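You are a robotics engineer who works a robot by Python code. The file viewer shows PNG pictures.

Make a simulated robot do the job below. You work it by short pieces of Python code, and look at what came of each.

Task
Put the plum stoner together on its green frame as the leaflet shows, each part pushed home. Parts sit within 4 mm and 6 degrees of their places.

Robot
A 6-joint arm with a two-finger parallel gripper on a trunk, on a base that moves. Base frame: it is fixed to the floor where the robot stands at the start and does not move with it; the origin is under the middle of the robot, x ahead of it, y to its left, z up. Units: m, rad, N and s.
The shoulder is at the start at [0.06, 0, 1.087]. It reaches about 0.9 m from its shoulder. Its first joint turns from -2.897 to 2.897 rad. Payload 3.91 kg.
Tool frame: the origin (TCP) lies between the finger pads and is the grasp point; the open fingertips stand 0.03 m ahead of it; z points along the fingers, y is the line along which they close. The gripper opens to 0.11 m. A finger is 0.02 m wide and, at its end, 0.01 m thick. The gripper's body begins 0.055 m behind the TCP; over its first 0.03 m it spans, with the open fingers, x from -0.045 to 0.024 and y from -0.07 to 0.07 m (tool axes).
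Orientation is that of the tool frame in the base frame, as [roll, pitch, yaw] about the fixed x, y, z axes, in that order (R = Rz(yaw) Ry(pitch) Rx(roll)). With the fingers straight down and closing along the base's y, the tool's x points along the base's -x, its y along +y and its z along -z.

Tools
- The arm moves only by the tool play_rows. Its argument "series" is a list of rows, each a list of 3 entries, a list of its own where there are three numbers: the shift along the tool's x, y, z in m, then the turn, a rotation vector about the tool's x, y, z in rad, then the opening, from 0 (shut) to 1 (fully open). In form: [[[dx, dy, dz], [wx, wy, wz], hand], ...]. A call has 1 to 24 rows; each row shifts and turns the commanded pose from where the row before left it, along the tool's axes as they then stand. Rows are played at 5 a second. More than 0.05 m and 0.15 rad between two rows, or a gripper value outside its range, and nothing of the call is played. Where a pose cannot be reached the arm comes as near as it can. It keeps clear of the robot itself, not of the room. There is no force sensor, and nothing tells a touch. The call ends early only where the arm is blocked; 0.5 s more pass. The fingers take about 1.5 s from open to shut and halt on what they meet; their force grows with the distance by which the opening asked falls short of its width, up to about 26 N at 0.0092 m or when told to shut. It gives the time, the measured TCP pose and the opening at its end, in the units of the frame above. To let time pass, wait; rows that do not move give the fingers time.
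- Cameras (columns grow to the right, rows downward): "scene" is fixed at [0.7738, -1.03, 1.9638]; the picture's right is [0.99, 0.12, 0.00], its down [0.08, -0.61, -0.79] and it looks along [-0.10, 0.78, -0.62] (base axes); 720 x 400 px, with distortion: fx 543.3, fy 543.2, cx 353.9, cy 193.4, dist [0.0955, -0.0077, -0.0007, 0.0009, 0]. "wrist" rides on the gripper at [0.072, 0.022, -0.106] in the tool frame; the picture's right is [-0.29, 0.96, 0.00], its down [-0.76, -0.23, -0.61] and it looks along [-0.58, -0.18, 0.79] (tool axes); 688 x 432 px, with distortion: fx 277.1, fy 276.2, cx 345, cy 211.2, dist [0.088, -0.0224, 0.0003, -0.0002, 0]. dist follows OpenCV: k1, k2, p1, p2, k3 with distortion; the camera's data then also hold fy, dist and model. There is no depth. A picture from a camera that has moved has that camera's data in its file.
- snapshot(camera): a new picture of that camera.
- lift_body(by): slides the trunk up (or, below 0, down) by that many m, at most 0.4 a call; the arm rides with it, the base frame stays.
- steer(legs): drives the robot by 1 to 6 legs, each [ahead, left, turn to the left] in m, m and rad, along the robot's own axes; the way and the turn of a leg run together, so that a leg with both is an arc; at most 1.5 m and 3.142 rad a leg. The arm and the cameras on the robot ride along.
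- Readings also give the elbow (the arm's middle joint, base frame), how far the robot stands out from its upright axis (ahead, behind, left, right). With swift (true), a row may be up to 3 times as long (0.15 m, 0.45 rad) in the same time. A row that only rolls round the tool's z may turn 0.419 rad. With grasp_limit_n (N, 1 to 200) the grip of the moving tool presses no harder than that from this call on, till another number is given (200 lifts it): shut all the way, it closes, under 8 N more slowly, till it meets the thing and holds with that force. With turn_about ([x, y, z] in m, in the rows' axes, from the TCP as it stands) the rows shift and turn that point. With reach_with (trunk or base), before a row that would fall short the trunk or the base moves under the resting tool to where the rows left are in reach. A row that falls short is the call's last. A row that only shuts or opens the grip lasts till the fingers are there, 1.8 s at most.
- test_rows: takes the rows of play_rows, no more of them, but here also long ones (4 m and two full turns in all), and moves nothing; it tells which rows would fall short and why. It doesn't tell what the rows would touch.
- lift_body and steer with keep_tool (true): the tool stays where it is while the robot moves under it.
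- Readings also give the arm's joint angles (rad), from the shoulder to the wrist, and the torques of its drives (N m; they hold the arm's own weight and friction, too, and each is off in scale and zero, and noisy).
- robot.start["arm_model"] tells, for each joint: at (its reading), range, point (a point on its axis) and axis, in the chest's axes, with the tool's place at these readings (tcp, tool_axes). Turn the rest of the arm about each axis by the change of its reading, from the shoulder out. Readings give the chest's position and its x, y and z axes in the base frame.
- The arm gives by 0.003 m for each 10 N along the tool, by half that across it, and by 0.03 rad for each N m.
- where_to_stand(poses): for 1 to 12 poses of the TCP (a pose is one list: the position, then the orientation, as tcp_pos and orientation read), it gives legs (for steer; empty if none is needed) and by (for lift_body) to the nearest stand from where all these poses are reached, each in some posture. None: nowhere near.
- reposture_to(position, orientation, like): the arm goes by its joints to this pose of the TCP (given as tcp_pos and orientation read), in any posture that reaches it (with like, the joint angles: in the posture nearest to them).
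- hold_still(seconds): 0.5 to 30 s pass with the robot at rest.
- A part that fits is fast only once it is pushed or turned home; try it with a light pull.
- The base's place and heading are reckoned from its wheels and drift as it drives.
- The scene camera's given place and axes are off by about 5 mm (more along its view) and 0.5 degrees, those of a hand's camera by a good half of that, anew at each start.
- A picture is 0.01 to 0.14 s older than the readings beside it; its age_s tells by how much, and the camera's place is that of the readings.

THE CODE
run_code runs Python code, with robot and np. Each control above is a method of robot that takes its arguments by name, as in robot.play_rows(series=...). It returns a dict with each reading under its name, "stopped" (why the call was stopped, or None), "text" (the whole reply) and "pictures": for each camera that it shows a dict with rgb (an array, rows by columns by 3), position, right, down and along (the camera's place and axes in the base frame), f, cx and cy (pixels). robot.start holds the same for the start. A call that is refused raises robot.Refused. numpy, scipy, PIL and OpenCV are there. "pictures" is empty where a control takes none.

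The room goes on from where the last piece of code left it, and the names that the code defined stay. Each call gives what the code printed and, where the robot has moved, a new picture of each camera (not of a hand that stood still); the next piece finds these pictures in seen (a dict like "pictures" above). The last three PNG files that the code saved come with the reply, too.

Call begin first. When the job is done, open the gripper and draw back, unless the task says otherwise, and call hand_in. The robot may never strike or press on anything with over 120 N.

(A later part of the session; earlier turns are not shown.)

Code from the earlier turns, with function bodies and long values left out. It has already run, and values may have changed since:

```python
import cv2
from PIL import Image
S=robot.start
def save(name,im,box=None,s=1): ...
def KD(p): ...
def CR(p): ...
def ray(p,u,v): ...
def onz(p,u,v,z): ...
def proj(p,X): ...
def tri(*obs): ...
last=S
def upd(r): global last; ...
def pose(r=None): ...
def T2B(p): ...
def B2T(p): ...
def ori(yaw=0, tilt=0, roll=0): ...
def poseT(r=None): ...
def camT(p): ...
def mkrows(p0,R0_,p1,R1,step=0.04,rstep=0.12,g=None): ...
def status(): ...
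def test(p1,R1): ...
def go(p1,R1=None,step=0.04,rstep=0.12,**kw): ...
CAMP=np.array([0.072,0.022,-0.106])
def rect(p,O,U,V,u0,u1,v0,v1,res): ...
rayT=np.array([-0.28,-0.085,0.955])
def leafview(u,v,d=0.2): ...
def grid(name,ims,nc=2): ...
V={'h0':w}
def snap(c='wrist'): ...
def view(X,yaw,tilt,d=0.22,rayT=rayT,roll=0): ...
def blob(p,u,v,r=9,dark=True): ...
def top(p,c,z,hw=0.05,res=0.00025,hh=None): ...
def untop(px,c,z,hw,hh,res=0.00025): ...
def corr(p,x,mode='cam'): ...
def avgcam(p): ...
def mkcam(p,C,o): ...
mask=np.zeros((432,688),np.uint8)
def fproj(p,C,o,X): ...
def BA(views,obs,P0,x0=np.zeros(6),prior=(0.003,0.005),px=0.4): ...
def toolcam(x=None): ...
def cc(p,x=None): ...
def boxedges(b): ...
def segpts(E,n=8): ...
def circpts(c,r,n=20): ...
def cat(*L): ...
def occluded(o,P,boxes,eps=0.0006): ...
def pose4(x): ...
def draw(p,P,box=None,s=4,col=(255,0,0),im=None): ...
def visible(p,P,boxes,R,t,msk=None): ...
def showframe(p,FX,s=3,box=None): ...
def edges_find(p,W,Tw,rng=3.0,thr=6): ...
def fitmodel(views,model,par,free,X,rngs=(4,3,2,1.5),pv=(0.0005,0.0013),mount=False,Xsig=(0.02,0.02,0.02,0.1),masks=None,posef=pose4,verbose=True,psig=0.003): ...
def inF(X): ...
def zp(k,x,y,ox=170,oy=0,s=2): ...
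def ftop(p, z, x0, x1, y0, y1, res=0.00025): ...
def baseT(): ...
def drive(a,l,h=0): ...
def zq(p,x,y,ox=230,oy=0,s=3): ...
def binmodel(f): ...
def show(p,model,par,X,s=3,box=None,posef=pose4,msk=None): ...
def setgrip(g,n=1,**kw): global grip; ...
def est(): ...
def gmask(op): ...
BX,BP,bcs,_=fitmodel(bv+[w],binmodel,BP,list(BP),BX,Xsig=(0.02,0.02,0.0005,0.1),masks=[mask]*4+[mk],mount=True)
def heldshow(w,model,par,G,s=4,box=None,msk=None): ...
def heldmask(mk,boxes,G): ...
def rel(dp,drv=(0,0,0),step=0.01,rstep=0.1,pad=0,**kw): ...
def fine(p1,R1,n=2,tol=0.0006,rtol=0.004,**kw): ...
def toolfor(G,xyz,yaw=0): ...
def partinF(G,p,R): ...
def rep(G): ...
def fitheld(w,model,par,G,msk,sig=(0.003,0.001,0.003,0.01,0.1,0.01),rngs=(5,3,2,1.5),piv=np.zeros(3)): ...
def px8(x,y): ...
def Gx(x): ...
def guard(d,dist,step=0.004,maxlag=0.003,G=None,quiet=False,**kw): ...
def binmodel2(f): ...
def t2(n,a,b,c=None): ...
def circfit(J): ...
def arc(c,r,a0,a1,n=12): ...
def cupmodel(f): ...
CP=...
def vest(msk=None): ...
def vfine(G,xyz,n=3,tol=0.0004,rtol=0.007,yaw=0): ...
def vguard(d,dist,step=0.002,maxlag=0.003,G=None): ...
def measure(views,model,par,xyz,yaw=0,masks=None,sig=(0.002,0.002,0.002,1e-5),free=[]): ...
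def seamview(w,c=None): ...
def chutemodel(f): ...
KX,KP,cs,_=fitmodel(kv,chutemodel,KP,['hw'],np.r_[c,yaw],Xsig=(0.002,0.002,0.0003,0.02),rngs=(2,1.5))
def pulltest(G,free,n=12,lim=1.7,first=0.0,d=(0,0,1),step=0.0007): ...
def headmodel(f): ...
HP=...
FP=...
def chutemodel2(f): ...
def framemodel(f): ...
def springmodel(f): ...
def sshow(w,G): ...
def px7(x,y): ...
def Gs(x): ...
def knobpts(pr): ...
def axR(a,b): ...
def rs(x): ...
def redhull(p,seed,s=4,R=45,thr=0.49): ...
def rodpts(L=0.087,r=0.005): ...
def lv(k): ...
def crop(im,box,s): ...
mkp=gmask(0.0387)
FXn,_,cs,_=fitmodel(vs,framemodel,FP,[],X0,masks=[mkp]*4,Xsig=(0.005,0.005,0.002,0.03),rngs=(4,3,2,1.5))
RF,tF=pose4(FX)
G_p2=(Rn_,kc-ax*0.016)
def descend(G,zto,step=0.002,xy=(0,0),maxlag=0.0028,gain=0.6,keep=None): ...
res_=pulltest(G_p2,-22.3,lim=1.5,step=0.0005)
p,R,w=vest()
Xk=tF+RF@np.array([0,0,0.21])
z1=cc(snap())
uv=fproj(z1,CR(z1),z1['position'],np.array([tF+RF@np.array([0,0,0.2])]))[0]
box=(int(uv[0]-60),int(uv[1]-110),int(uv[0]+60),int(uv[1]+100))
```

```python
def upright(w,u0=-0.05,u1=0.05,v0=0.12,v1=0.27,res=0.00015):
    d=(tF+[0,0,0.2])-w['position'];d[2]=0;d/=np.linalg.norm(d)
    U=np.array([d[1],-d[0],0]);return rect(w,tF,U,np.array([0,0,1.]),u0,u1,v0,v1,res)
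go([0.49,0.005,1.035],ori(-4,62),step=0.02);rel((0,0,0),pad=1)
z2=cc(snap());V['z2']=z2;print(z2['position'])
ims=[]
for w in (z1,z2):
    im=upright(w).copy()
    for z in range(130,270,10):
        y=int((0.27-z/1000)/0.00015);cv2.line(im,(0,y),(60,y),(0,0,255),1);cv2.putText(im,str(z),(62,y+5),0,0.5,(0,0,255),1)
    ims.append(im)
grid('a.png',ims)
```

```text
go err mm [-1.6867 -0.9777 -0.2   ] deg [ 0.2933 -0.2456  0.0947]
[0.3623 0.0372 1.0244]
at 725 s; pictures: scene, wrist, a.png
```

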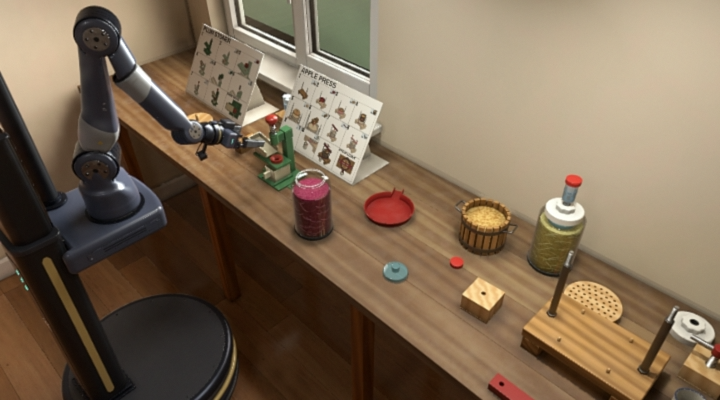

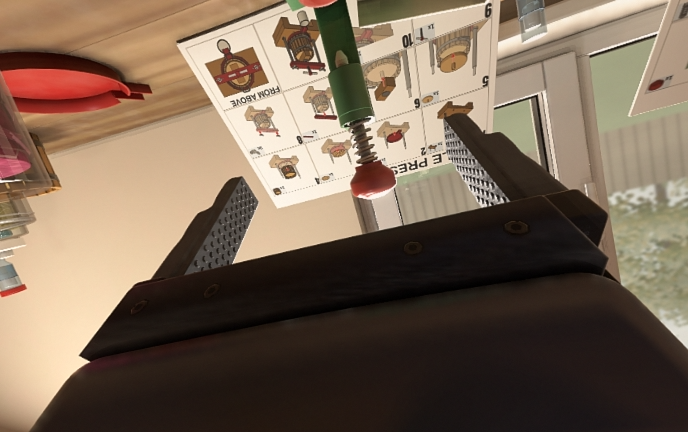

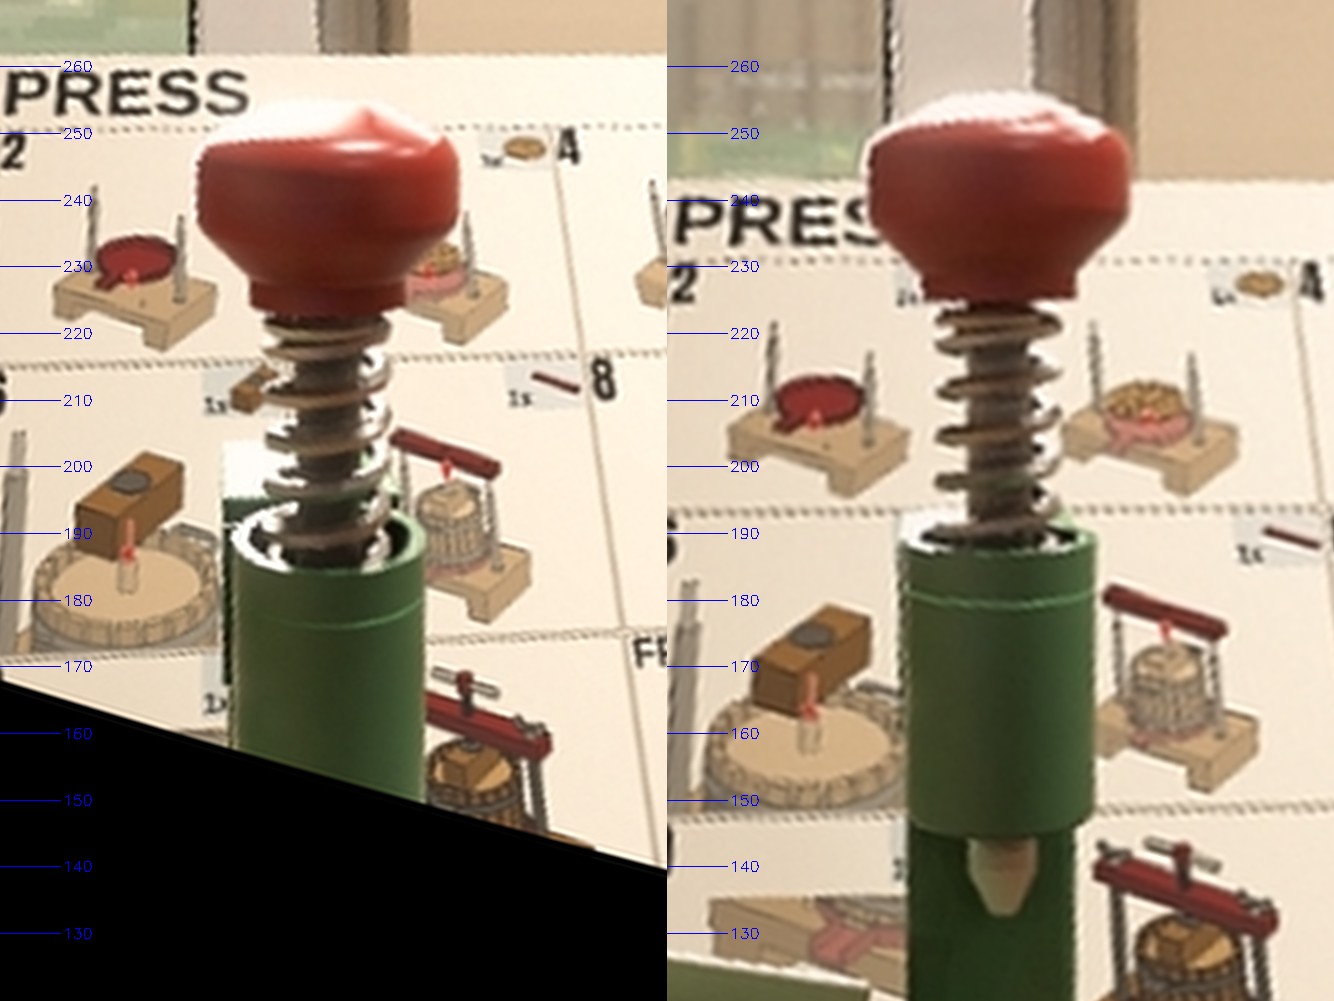

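```python
go([0.47,0.005,1.10],ori(-4,55),step=0.03)
Xc=tF+RF@np.array([-0.01,0.01,0.08])
for yw,tl,d in ((-4,35,0.36),(25,35,0.36),(-25,30,0.36)):
    R=ori(yw,tl);cam=Xc-d*(R@rayT);pp=cam-R@CAMP;print(pp,cam,test(pp,R)[:80])
fin=[]
for yw,tl,d in ((-4,35,0.36),(25,35,0.36),(-25,30,0.36)):
    R=ori(yw,tl);cam=Xc-d*(R@rayT);pp=cam-R@CAMP
    pp[2]=max(pp[2],1.085)
    go(pp,R,step=0.03);rel((0,0,0),pad=1);p,R,w=vest();fin.append(w)
grid('a.png',[crop(w['rgb'],(230,0,470,280),2.7)[::-1,::-1] for w in fin],3)
```

```text
go err mm [0.6645 0.342  1.9   ] deg [-0.4066  0.1366  0.1775]
[0.4378 0.0357 1.0581] [0.3198 0.066  1.1037] every row is in reach
[ 0.4481 -0.0438  1.0581] [ 0.3303 -0.0745  1.1037] every row is in reach
[0.47   0.0846 1.0714] [0.3748 0.1533 1.1272] every row is in reach
go err mm [ 0.0104 -0.1129 -0.2   ] deg [ 0.0189 -0.124  -0.2437]
go err mm [-0.6341 -2.4017 -1.1   ] deg [-0.0039 -0.3897 -0.1037]
go err mm [-0.4209  1.2657 -0.8   ] deg [0.1865 0.3302 0.0126]
at 733 s; pictures: scene, wrist, a.png
```

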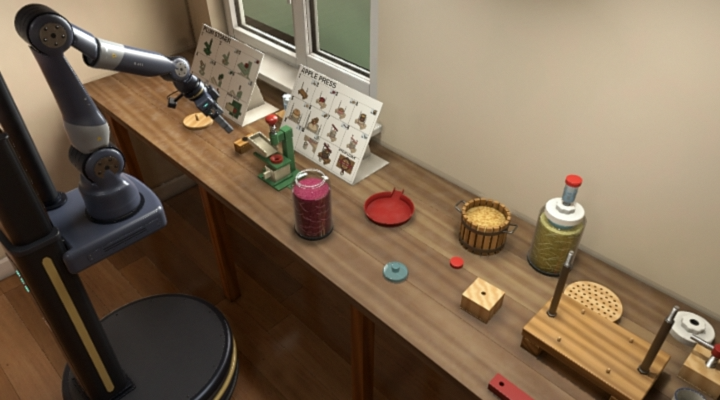

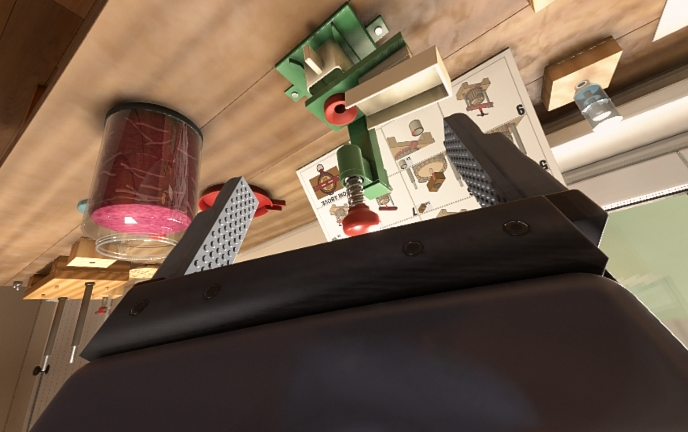

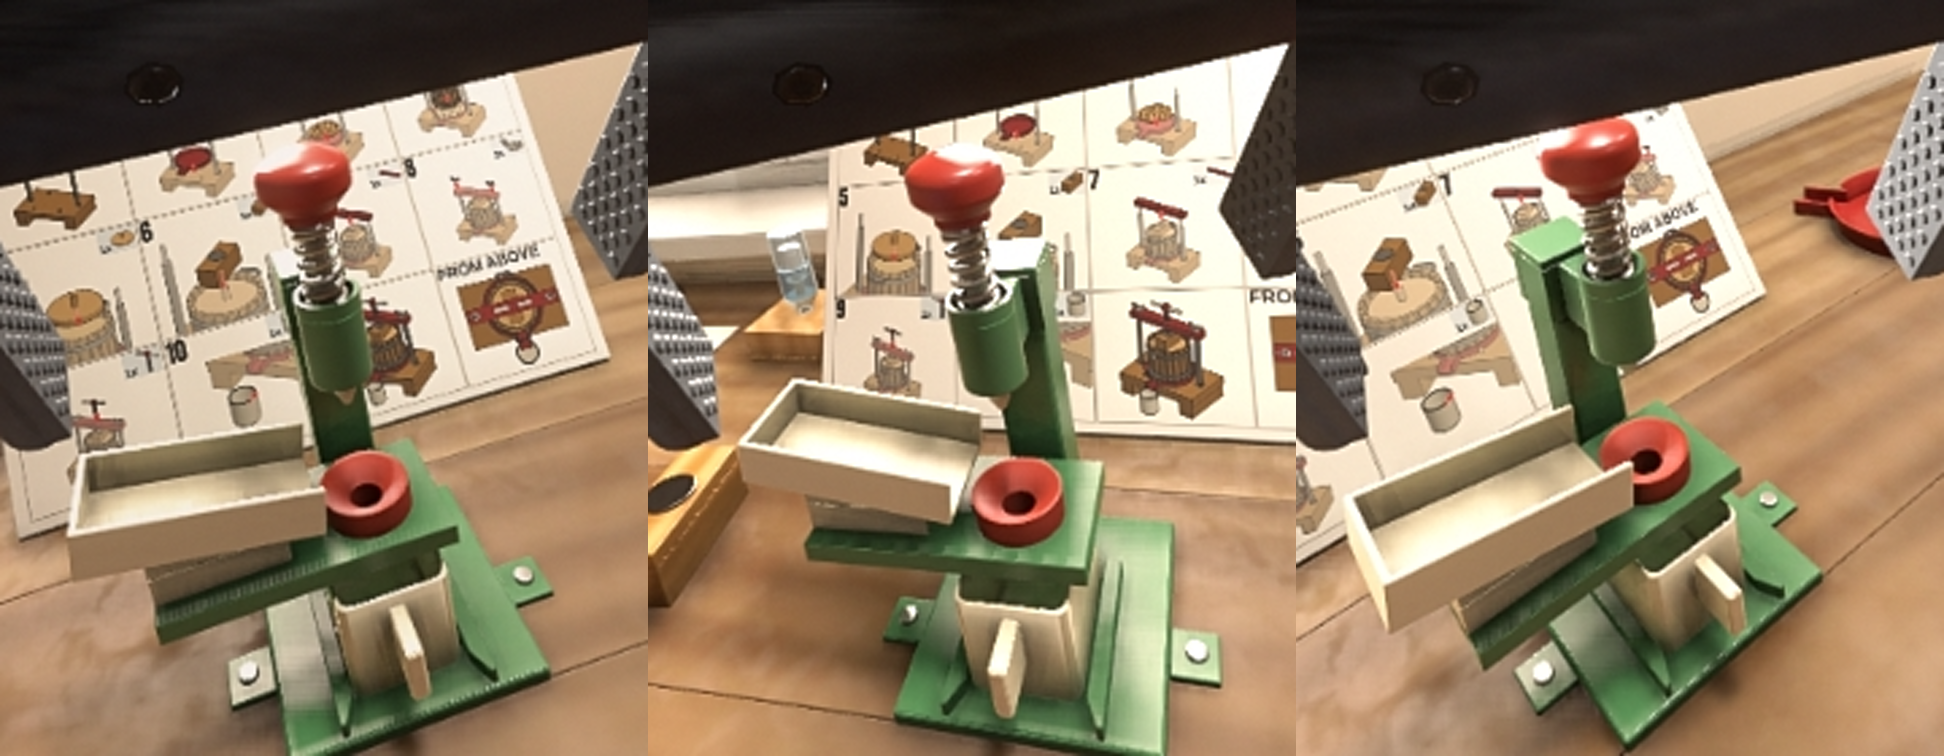

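```python
allv=fin+list(cs[:3])
mks3=[mask]*3+[mkp]*3
print('bin');Xb=measure(allv,binmodel2,BP,(0.0017,0.0011,0.0098),0,masks=mks3,sig=(0.003,0.003,0.002,0.03))
print('cup');Xc_=measure(allv,cupmodel,CP,(0.0003,0.0001,0.0666),0,masks=mks3)
print('chute');Xk_=measure(allv,chutemodel,KP,(0.0003,0.0712,0.075),-np.pi/2,masks=mks3,sig=(0.002,0.002,0.002,0.02))
print('head');Xh=measure(allv,headmodel,HP,(0.0517,0,0.1495),0,masks=mks3,sig=(0.002,0.002,0.002,0.02))
ims=[]
for w in fin[:2]+[cs[0]]:
    box=(250,0,450,220)
    im=show(w,binmodel2,BP,Xb,s=3,box=box)
    ims.append(im)
grid('a.png',ims,3)
s0_=S['pictures']['scene']['rgb'] if 'pictures' in S else robot.start['pictures']['scene']['rgb']
go([0.45,0.10,1.18],ori(0,0),step=0.03)
s1_=robot.snapshot(camera='scene')['pictures']['scene']['rgb']
grid('b.png',[crop(s0_,(0,0,720,400),2),crop(s1_,(0,0,720,400),2)],1)
```

```text
bin
in frame mm [2.2 1.5 9.3] yaw 0.7
cup
in frame mm [-0. -0. 67.] yaw 0.0
chute
in frame mm [ 0.2 71.3 75.2] yaw -89.7
head
in frame mm [ 51.3  -0.  149.2] yaw -0.2
go err mm [-0.3245  0.9748 -0.1   ] deg [-0.2632  0.1144  0.0915]
at 735 s; pictures: scene, wrist, a.png, b.png
```

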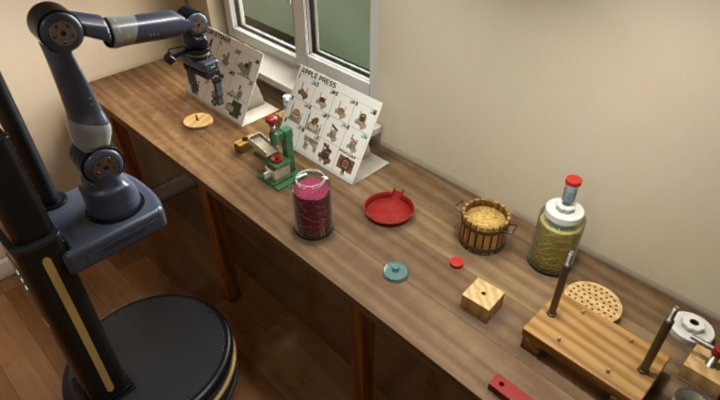

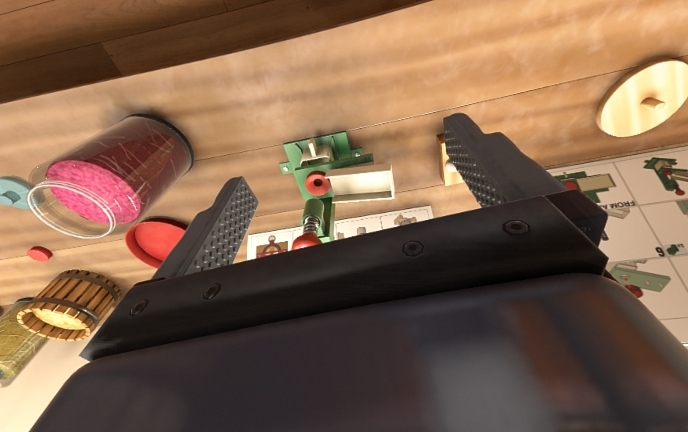

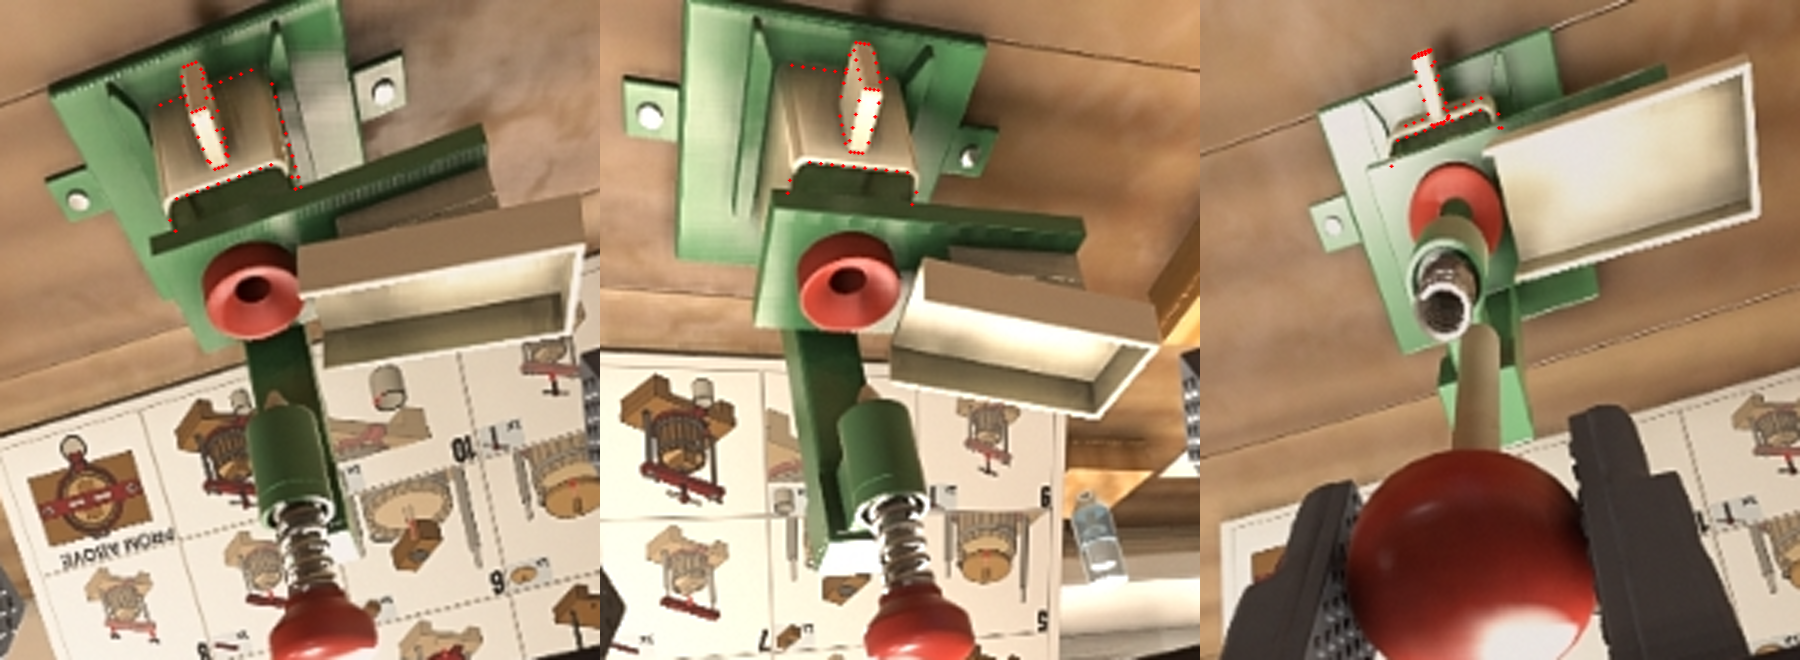

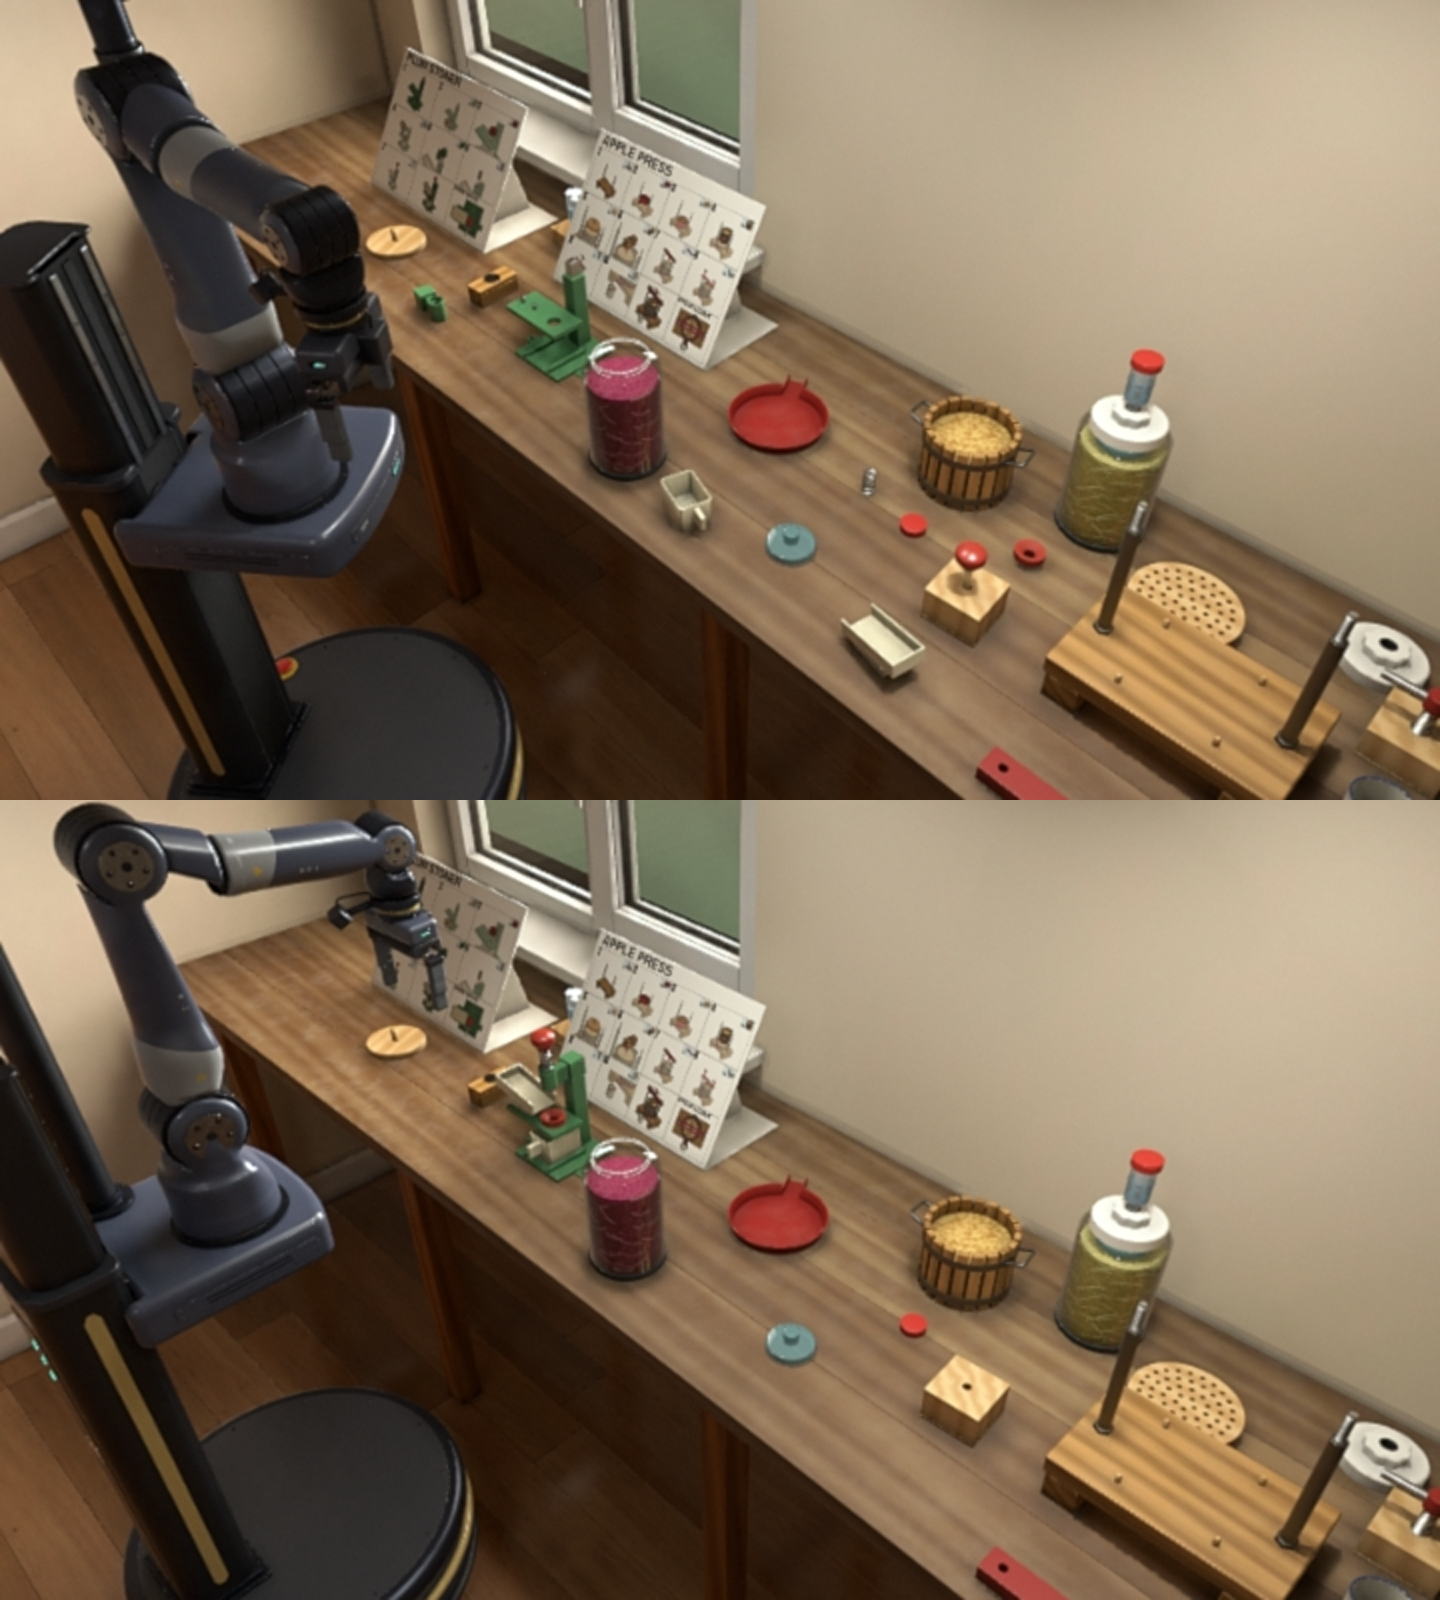

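```python
Pb,_,_=binmodel2(BP);Rb,tb=pose4(Xb);Wb=(Pb@Rb.T+tb-tF)@RF
Pf,_,_=framemodel(FP);low=Pf[Pf[:,2]<0.012]
print('handle front x',Wb[:,0].min()*1000,'handle y',Wb[Wb[:,0]<Wb[:,0].min()+0.002][:,1].mean()*1000,'base front',low[:,0].min()*1000,'base back',low[:,0].max()*1000)
print({k:round(float(v),4) for k,v in FP.items()})
a9=lv(9);save('a.png',a9,(130,160,600,480),4)
upd(robot.hold_still(seconds=3));status()
w=snap();save('b.png',w['rgb'],(250,100,430,260),5)
```

```text
handle front x -58.540600012057354 handle y 0.7307312328140126 base front -48.93729477947753 base back 74.83403670509048
{'px0': -0.0489, 'px1': 0.0748, 'pw': 0.0594, 'pz': 0.0065, 'sx0': -0.0277, 'sx1': 0.037, 'sy0': -0.0335, 'sy1': 0.0998, 'sz0': 0.066, 'sz1': 0.0756, 'cx': 0.0519, 'cw': 0.0141, 'cz': 0.1547, 'gw': 0.009, 'gz': 0.177, 'hr': 0.0126, 'scr': 0.0718, 'scz': 0.0058, 'scrr': 0.0042}
t 737.5 tcpT [0.4497 0.1009 1.1796] z [-0.002  -0.0046 -1.    ] y [-0.0026  1.     -0.0046] open 0.1097 q [0.086, 0.138, 0.0, 1.539, -0.003, 1.464, -0.157]
at 738 s; pictures: scene, wrist, a.png, b.png
```

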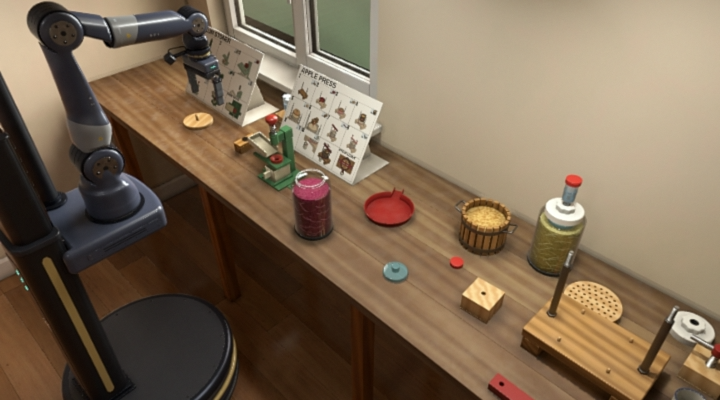

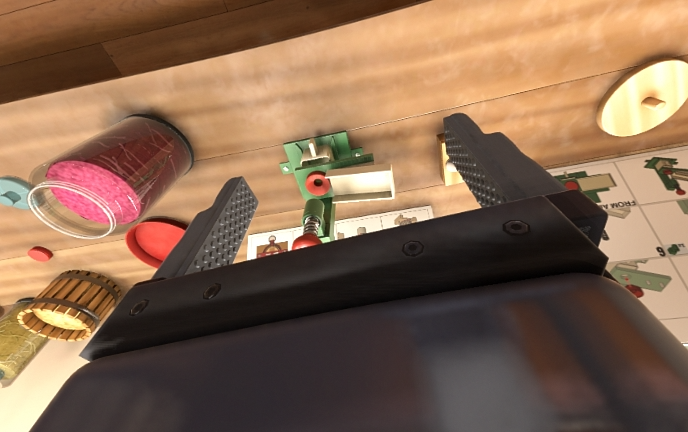

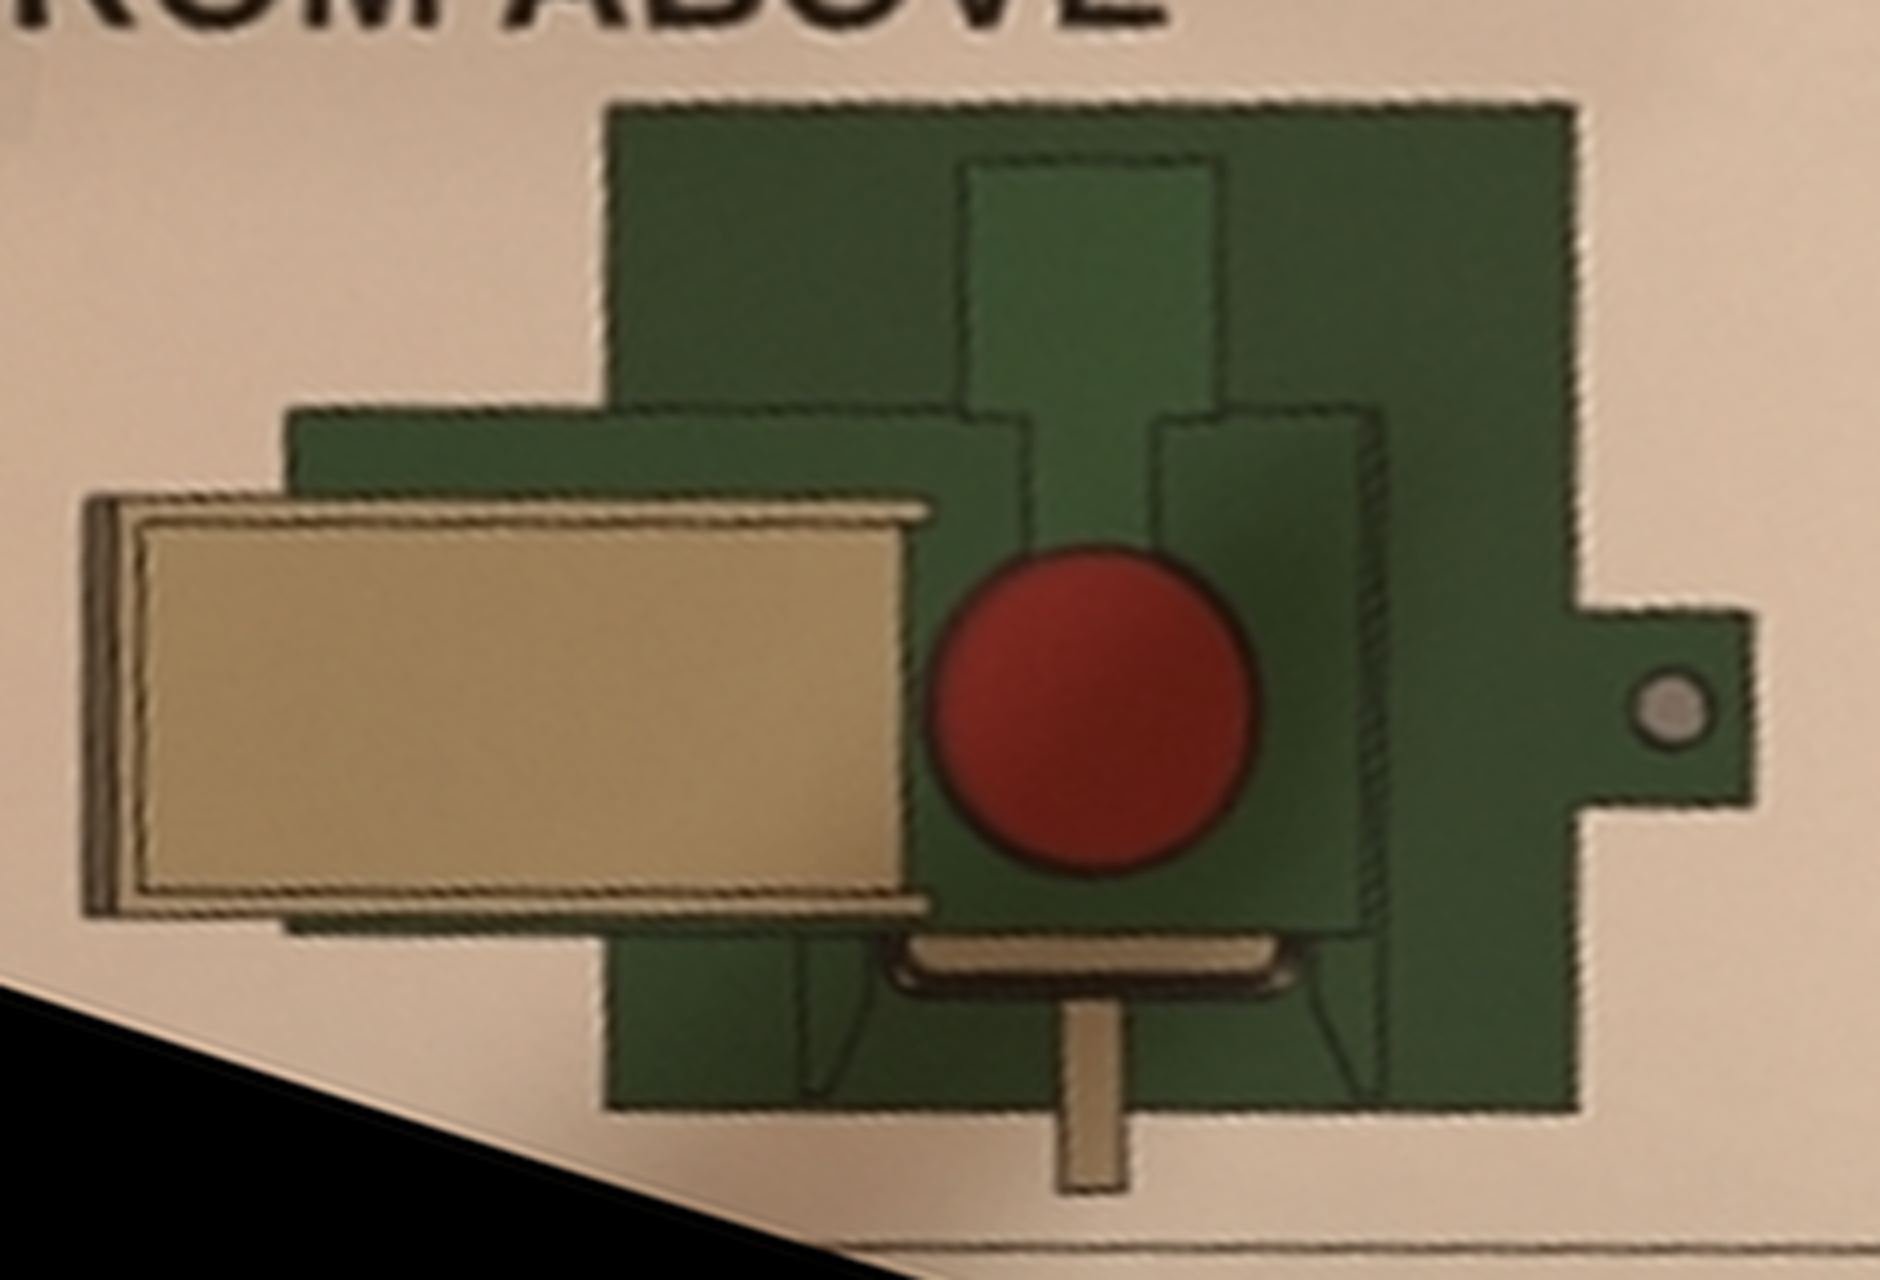

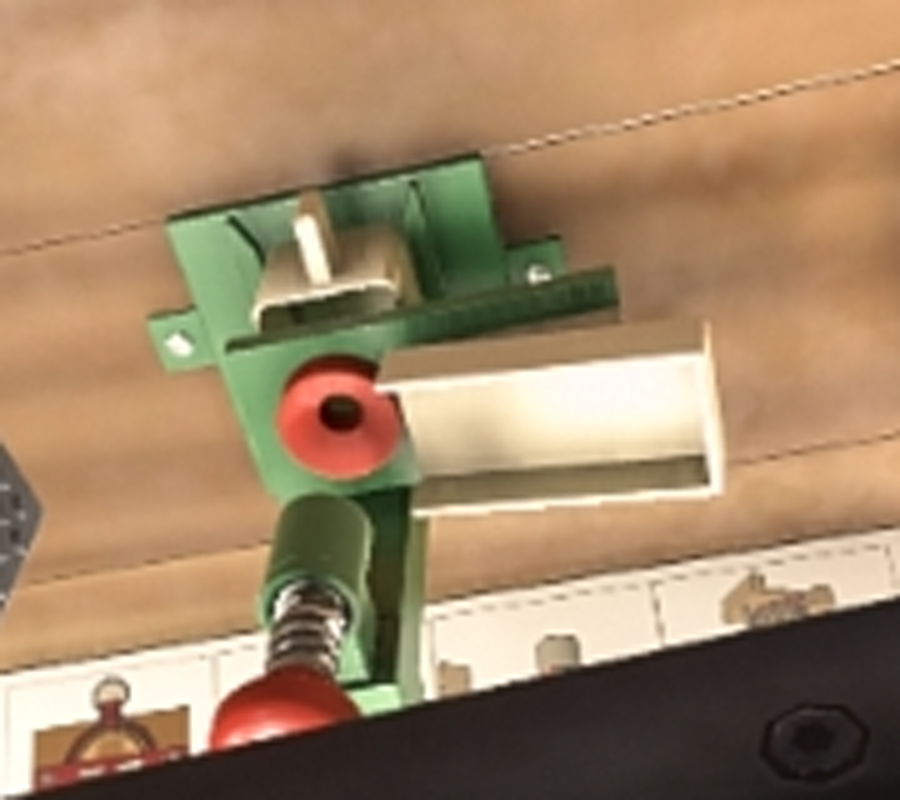

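Request:
hand_in()

```text
Handed in.
```

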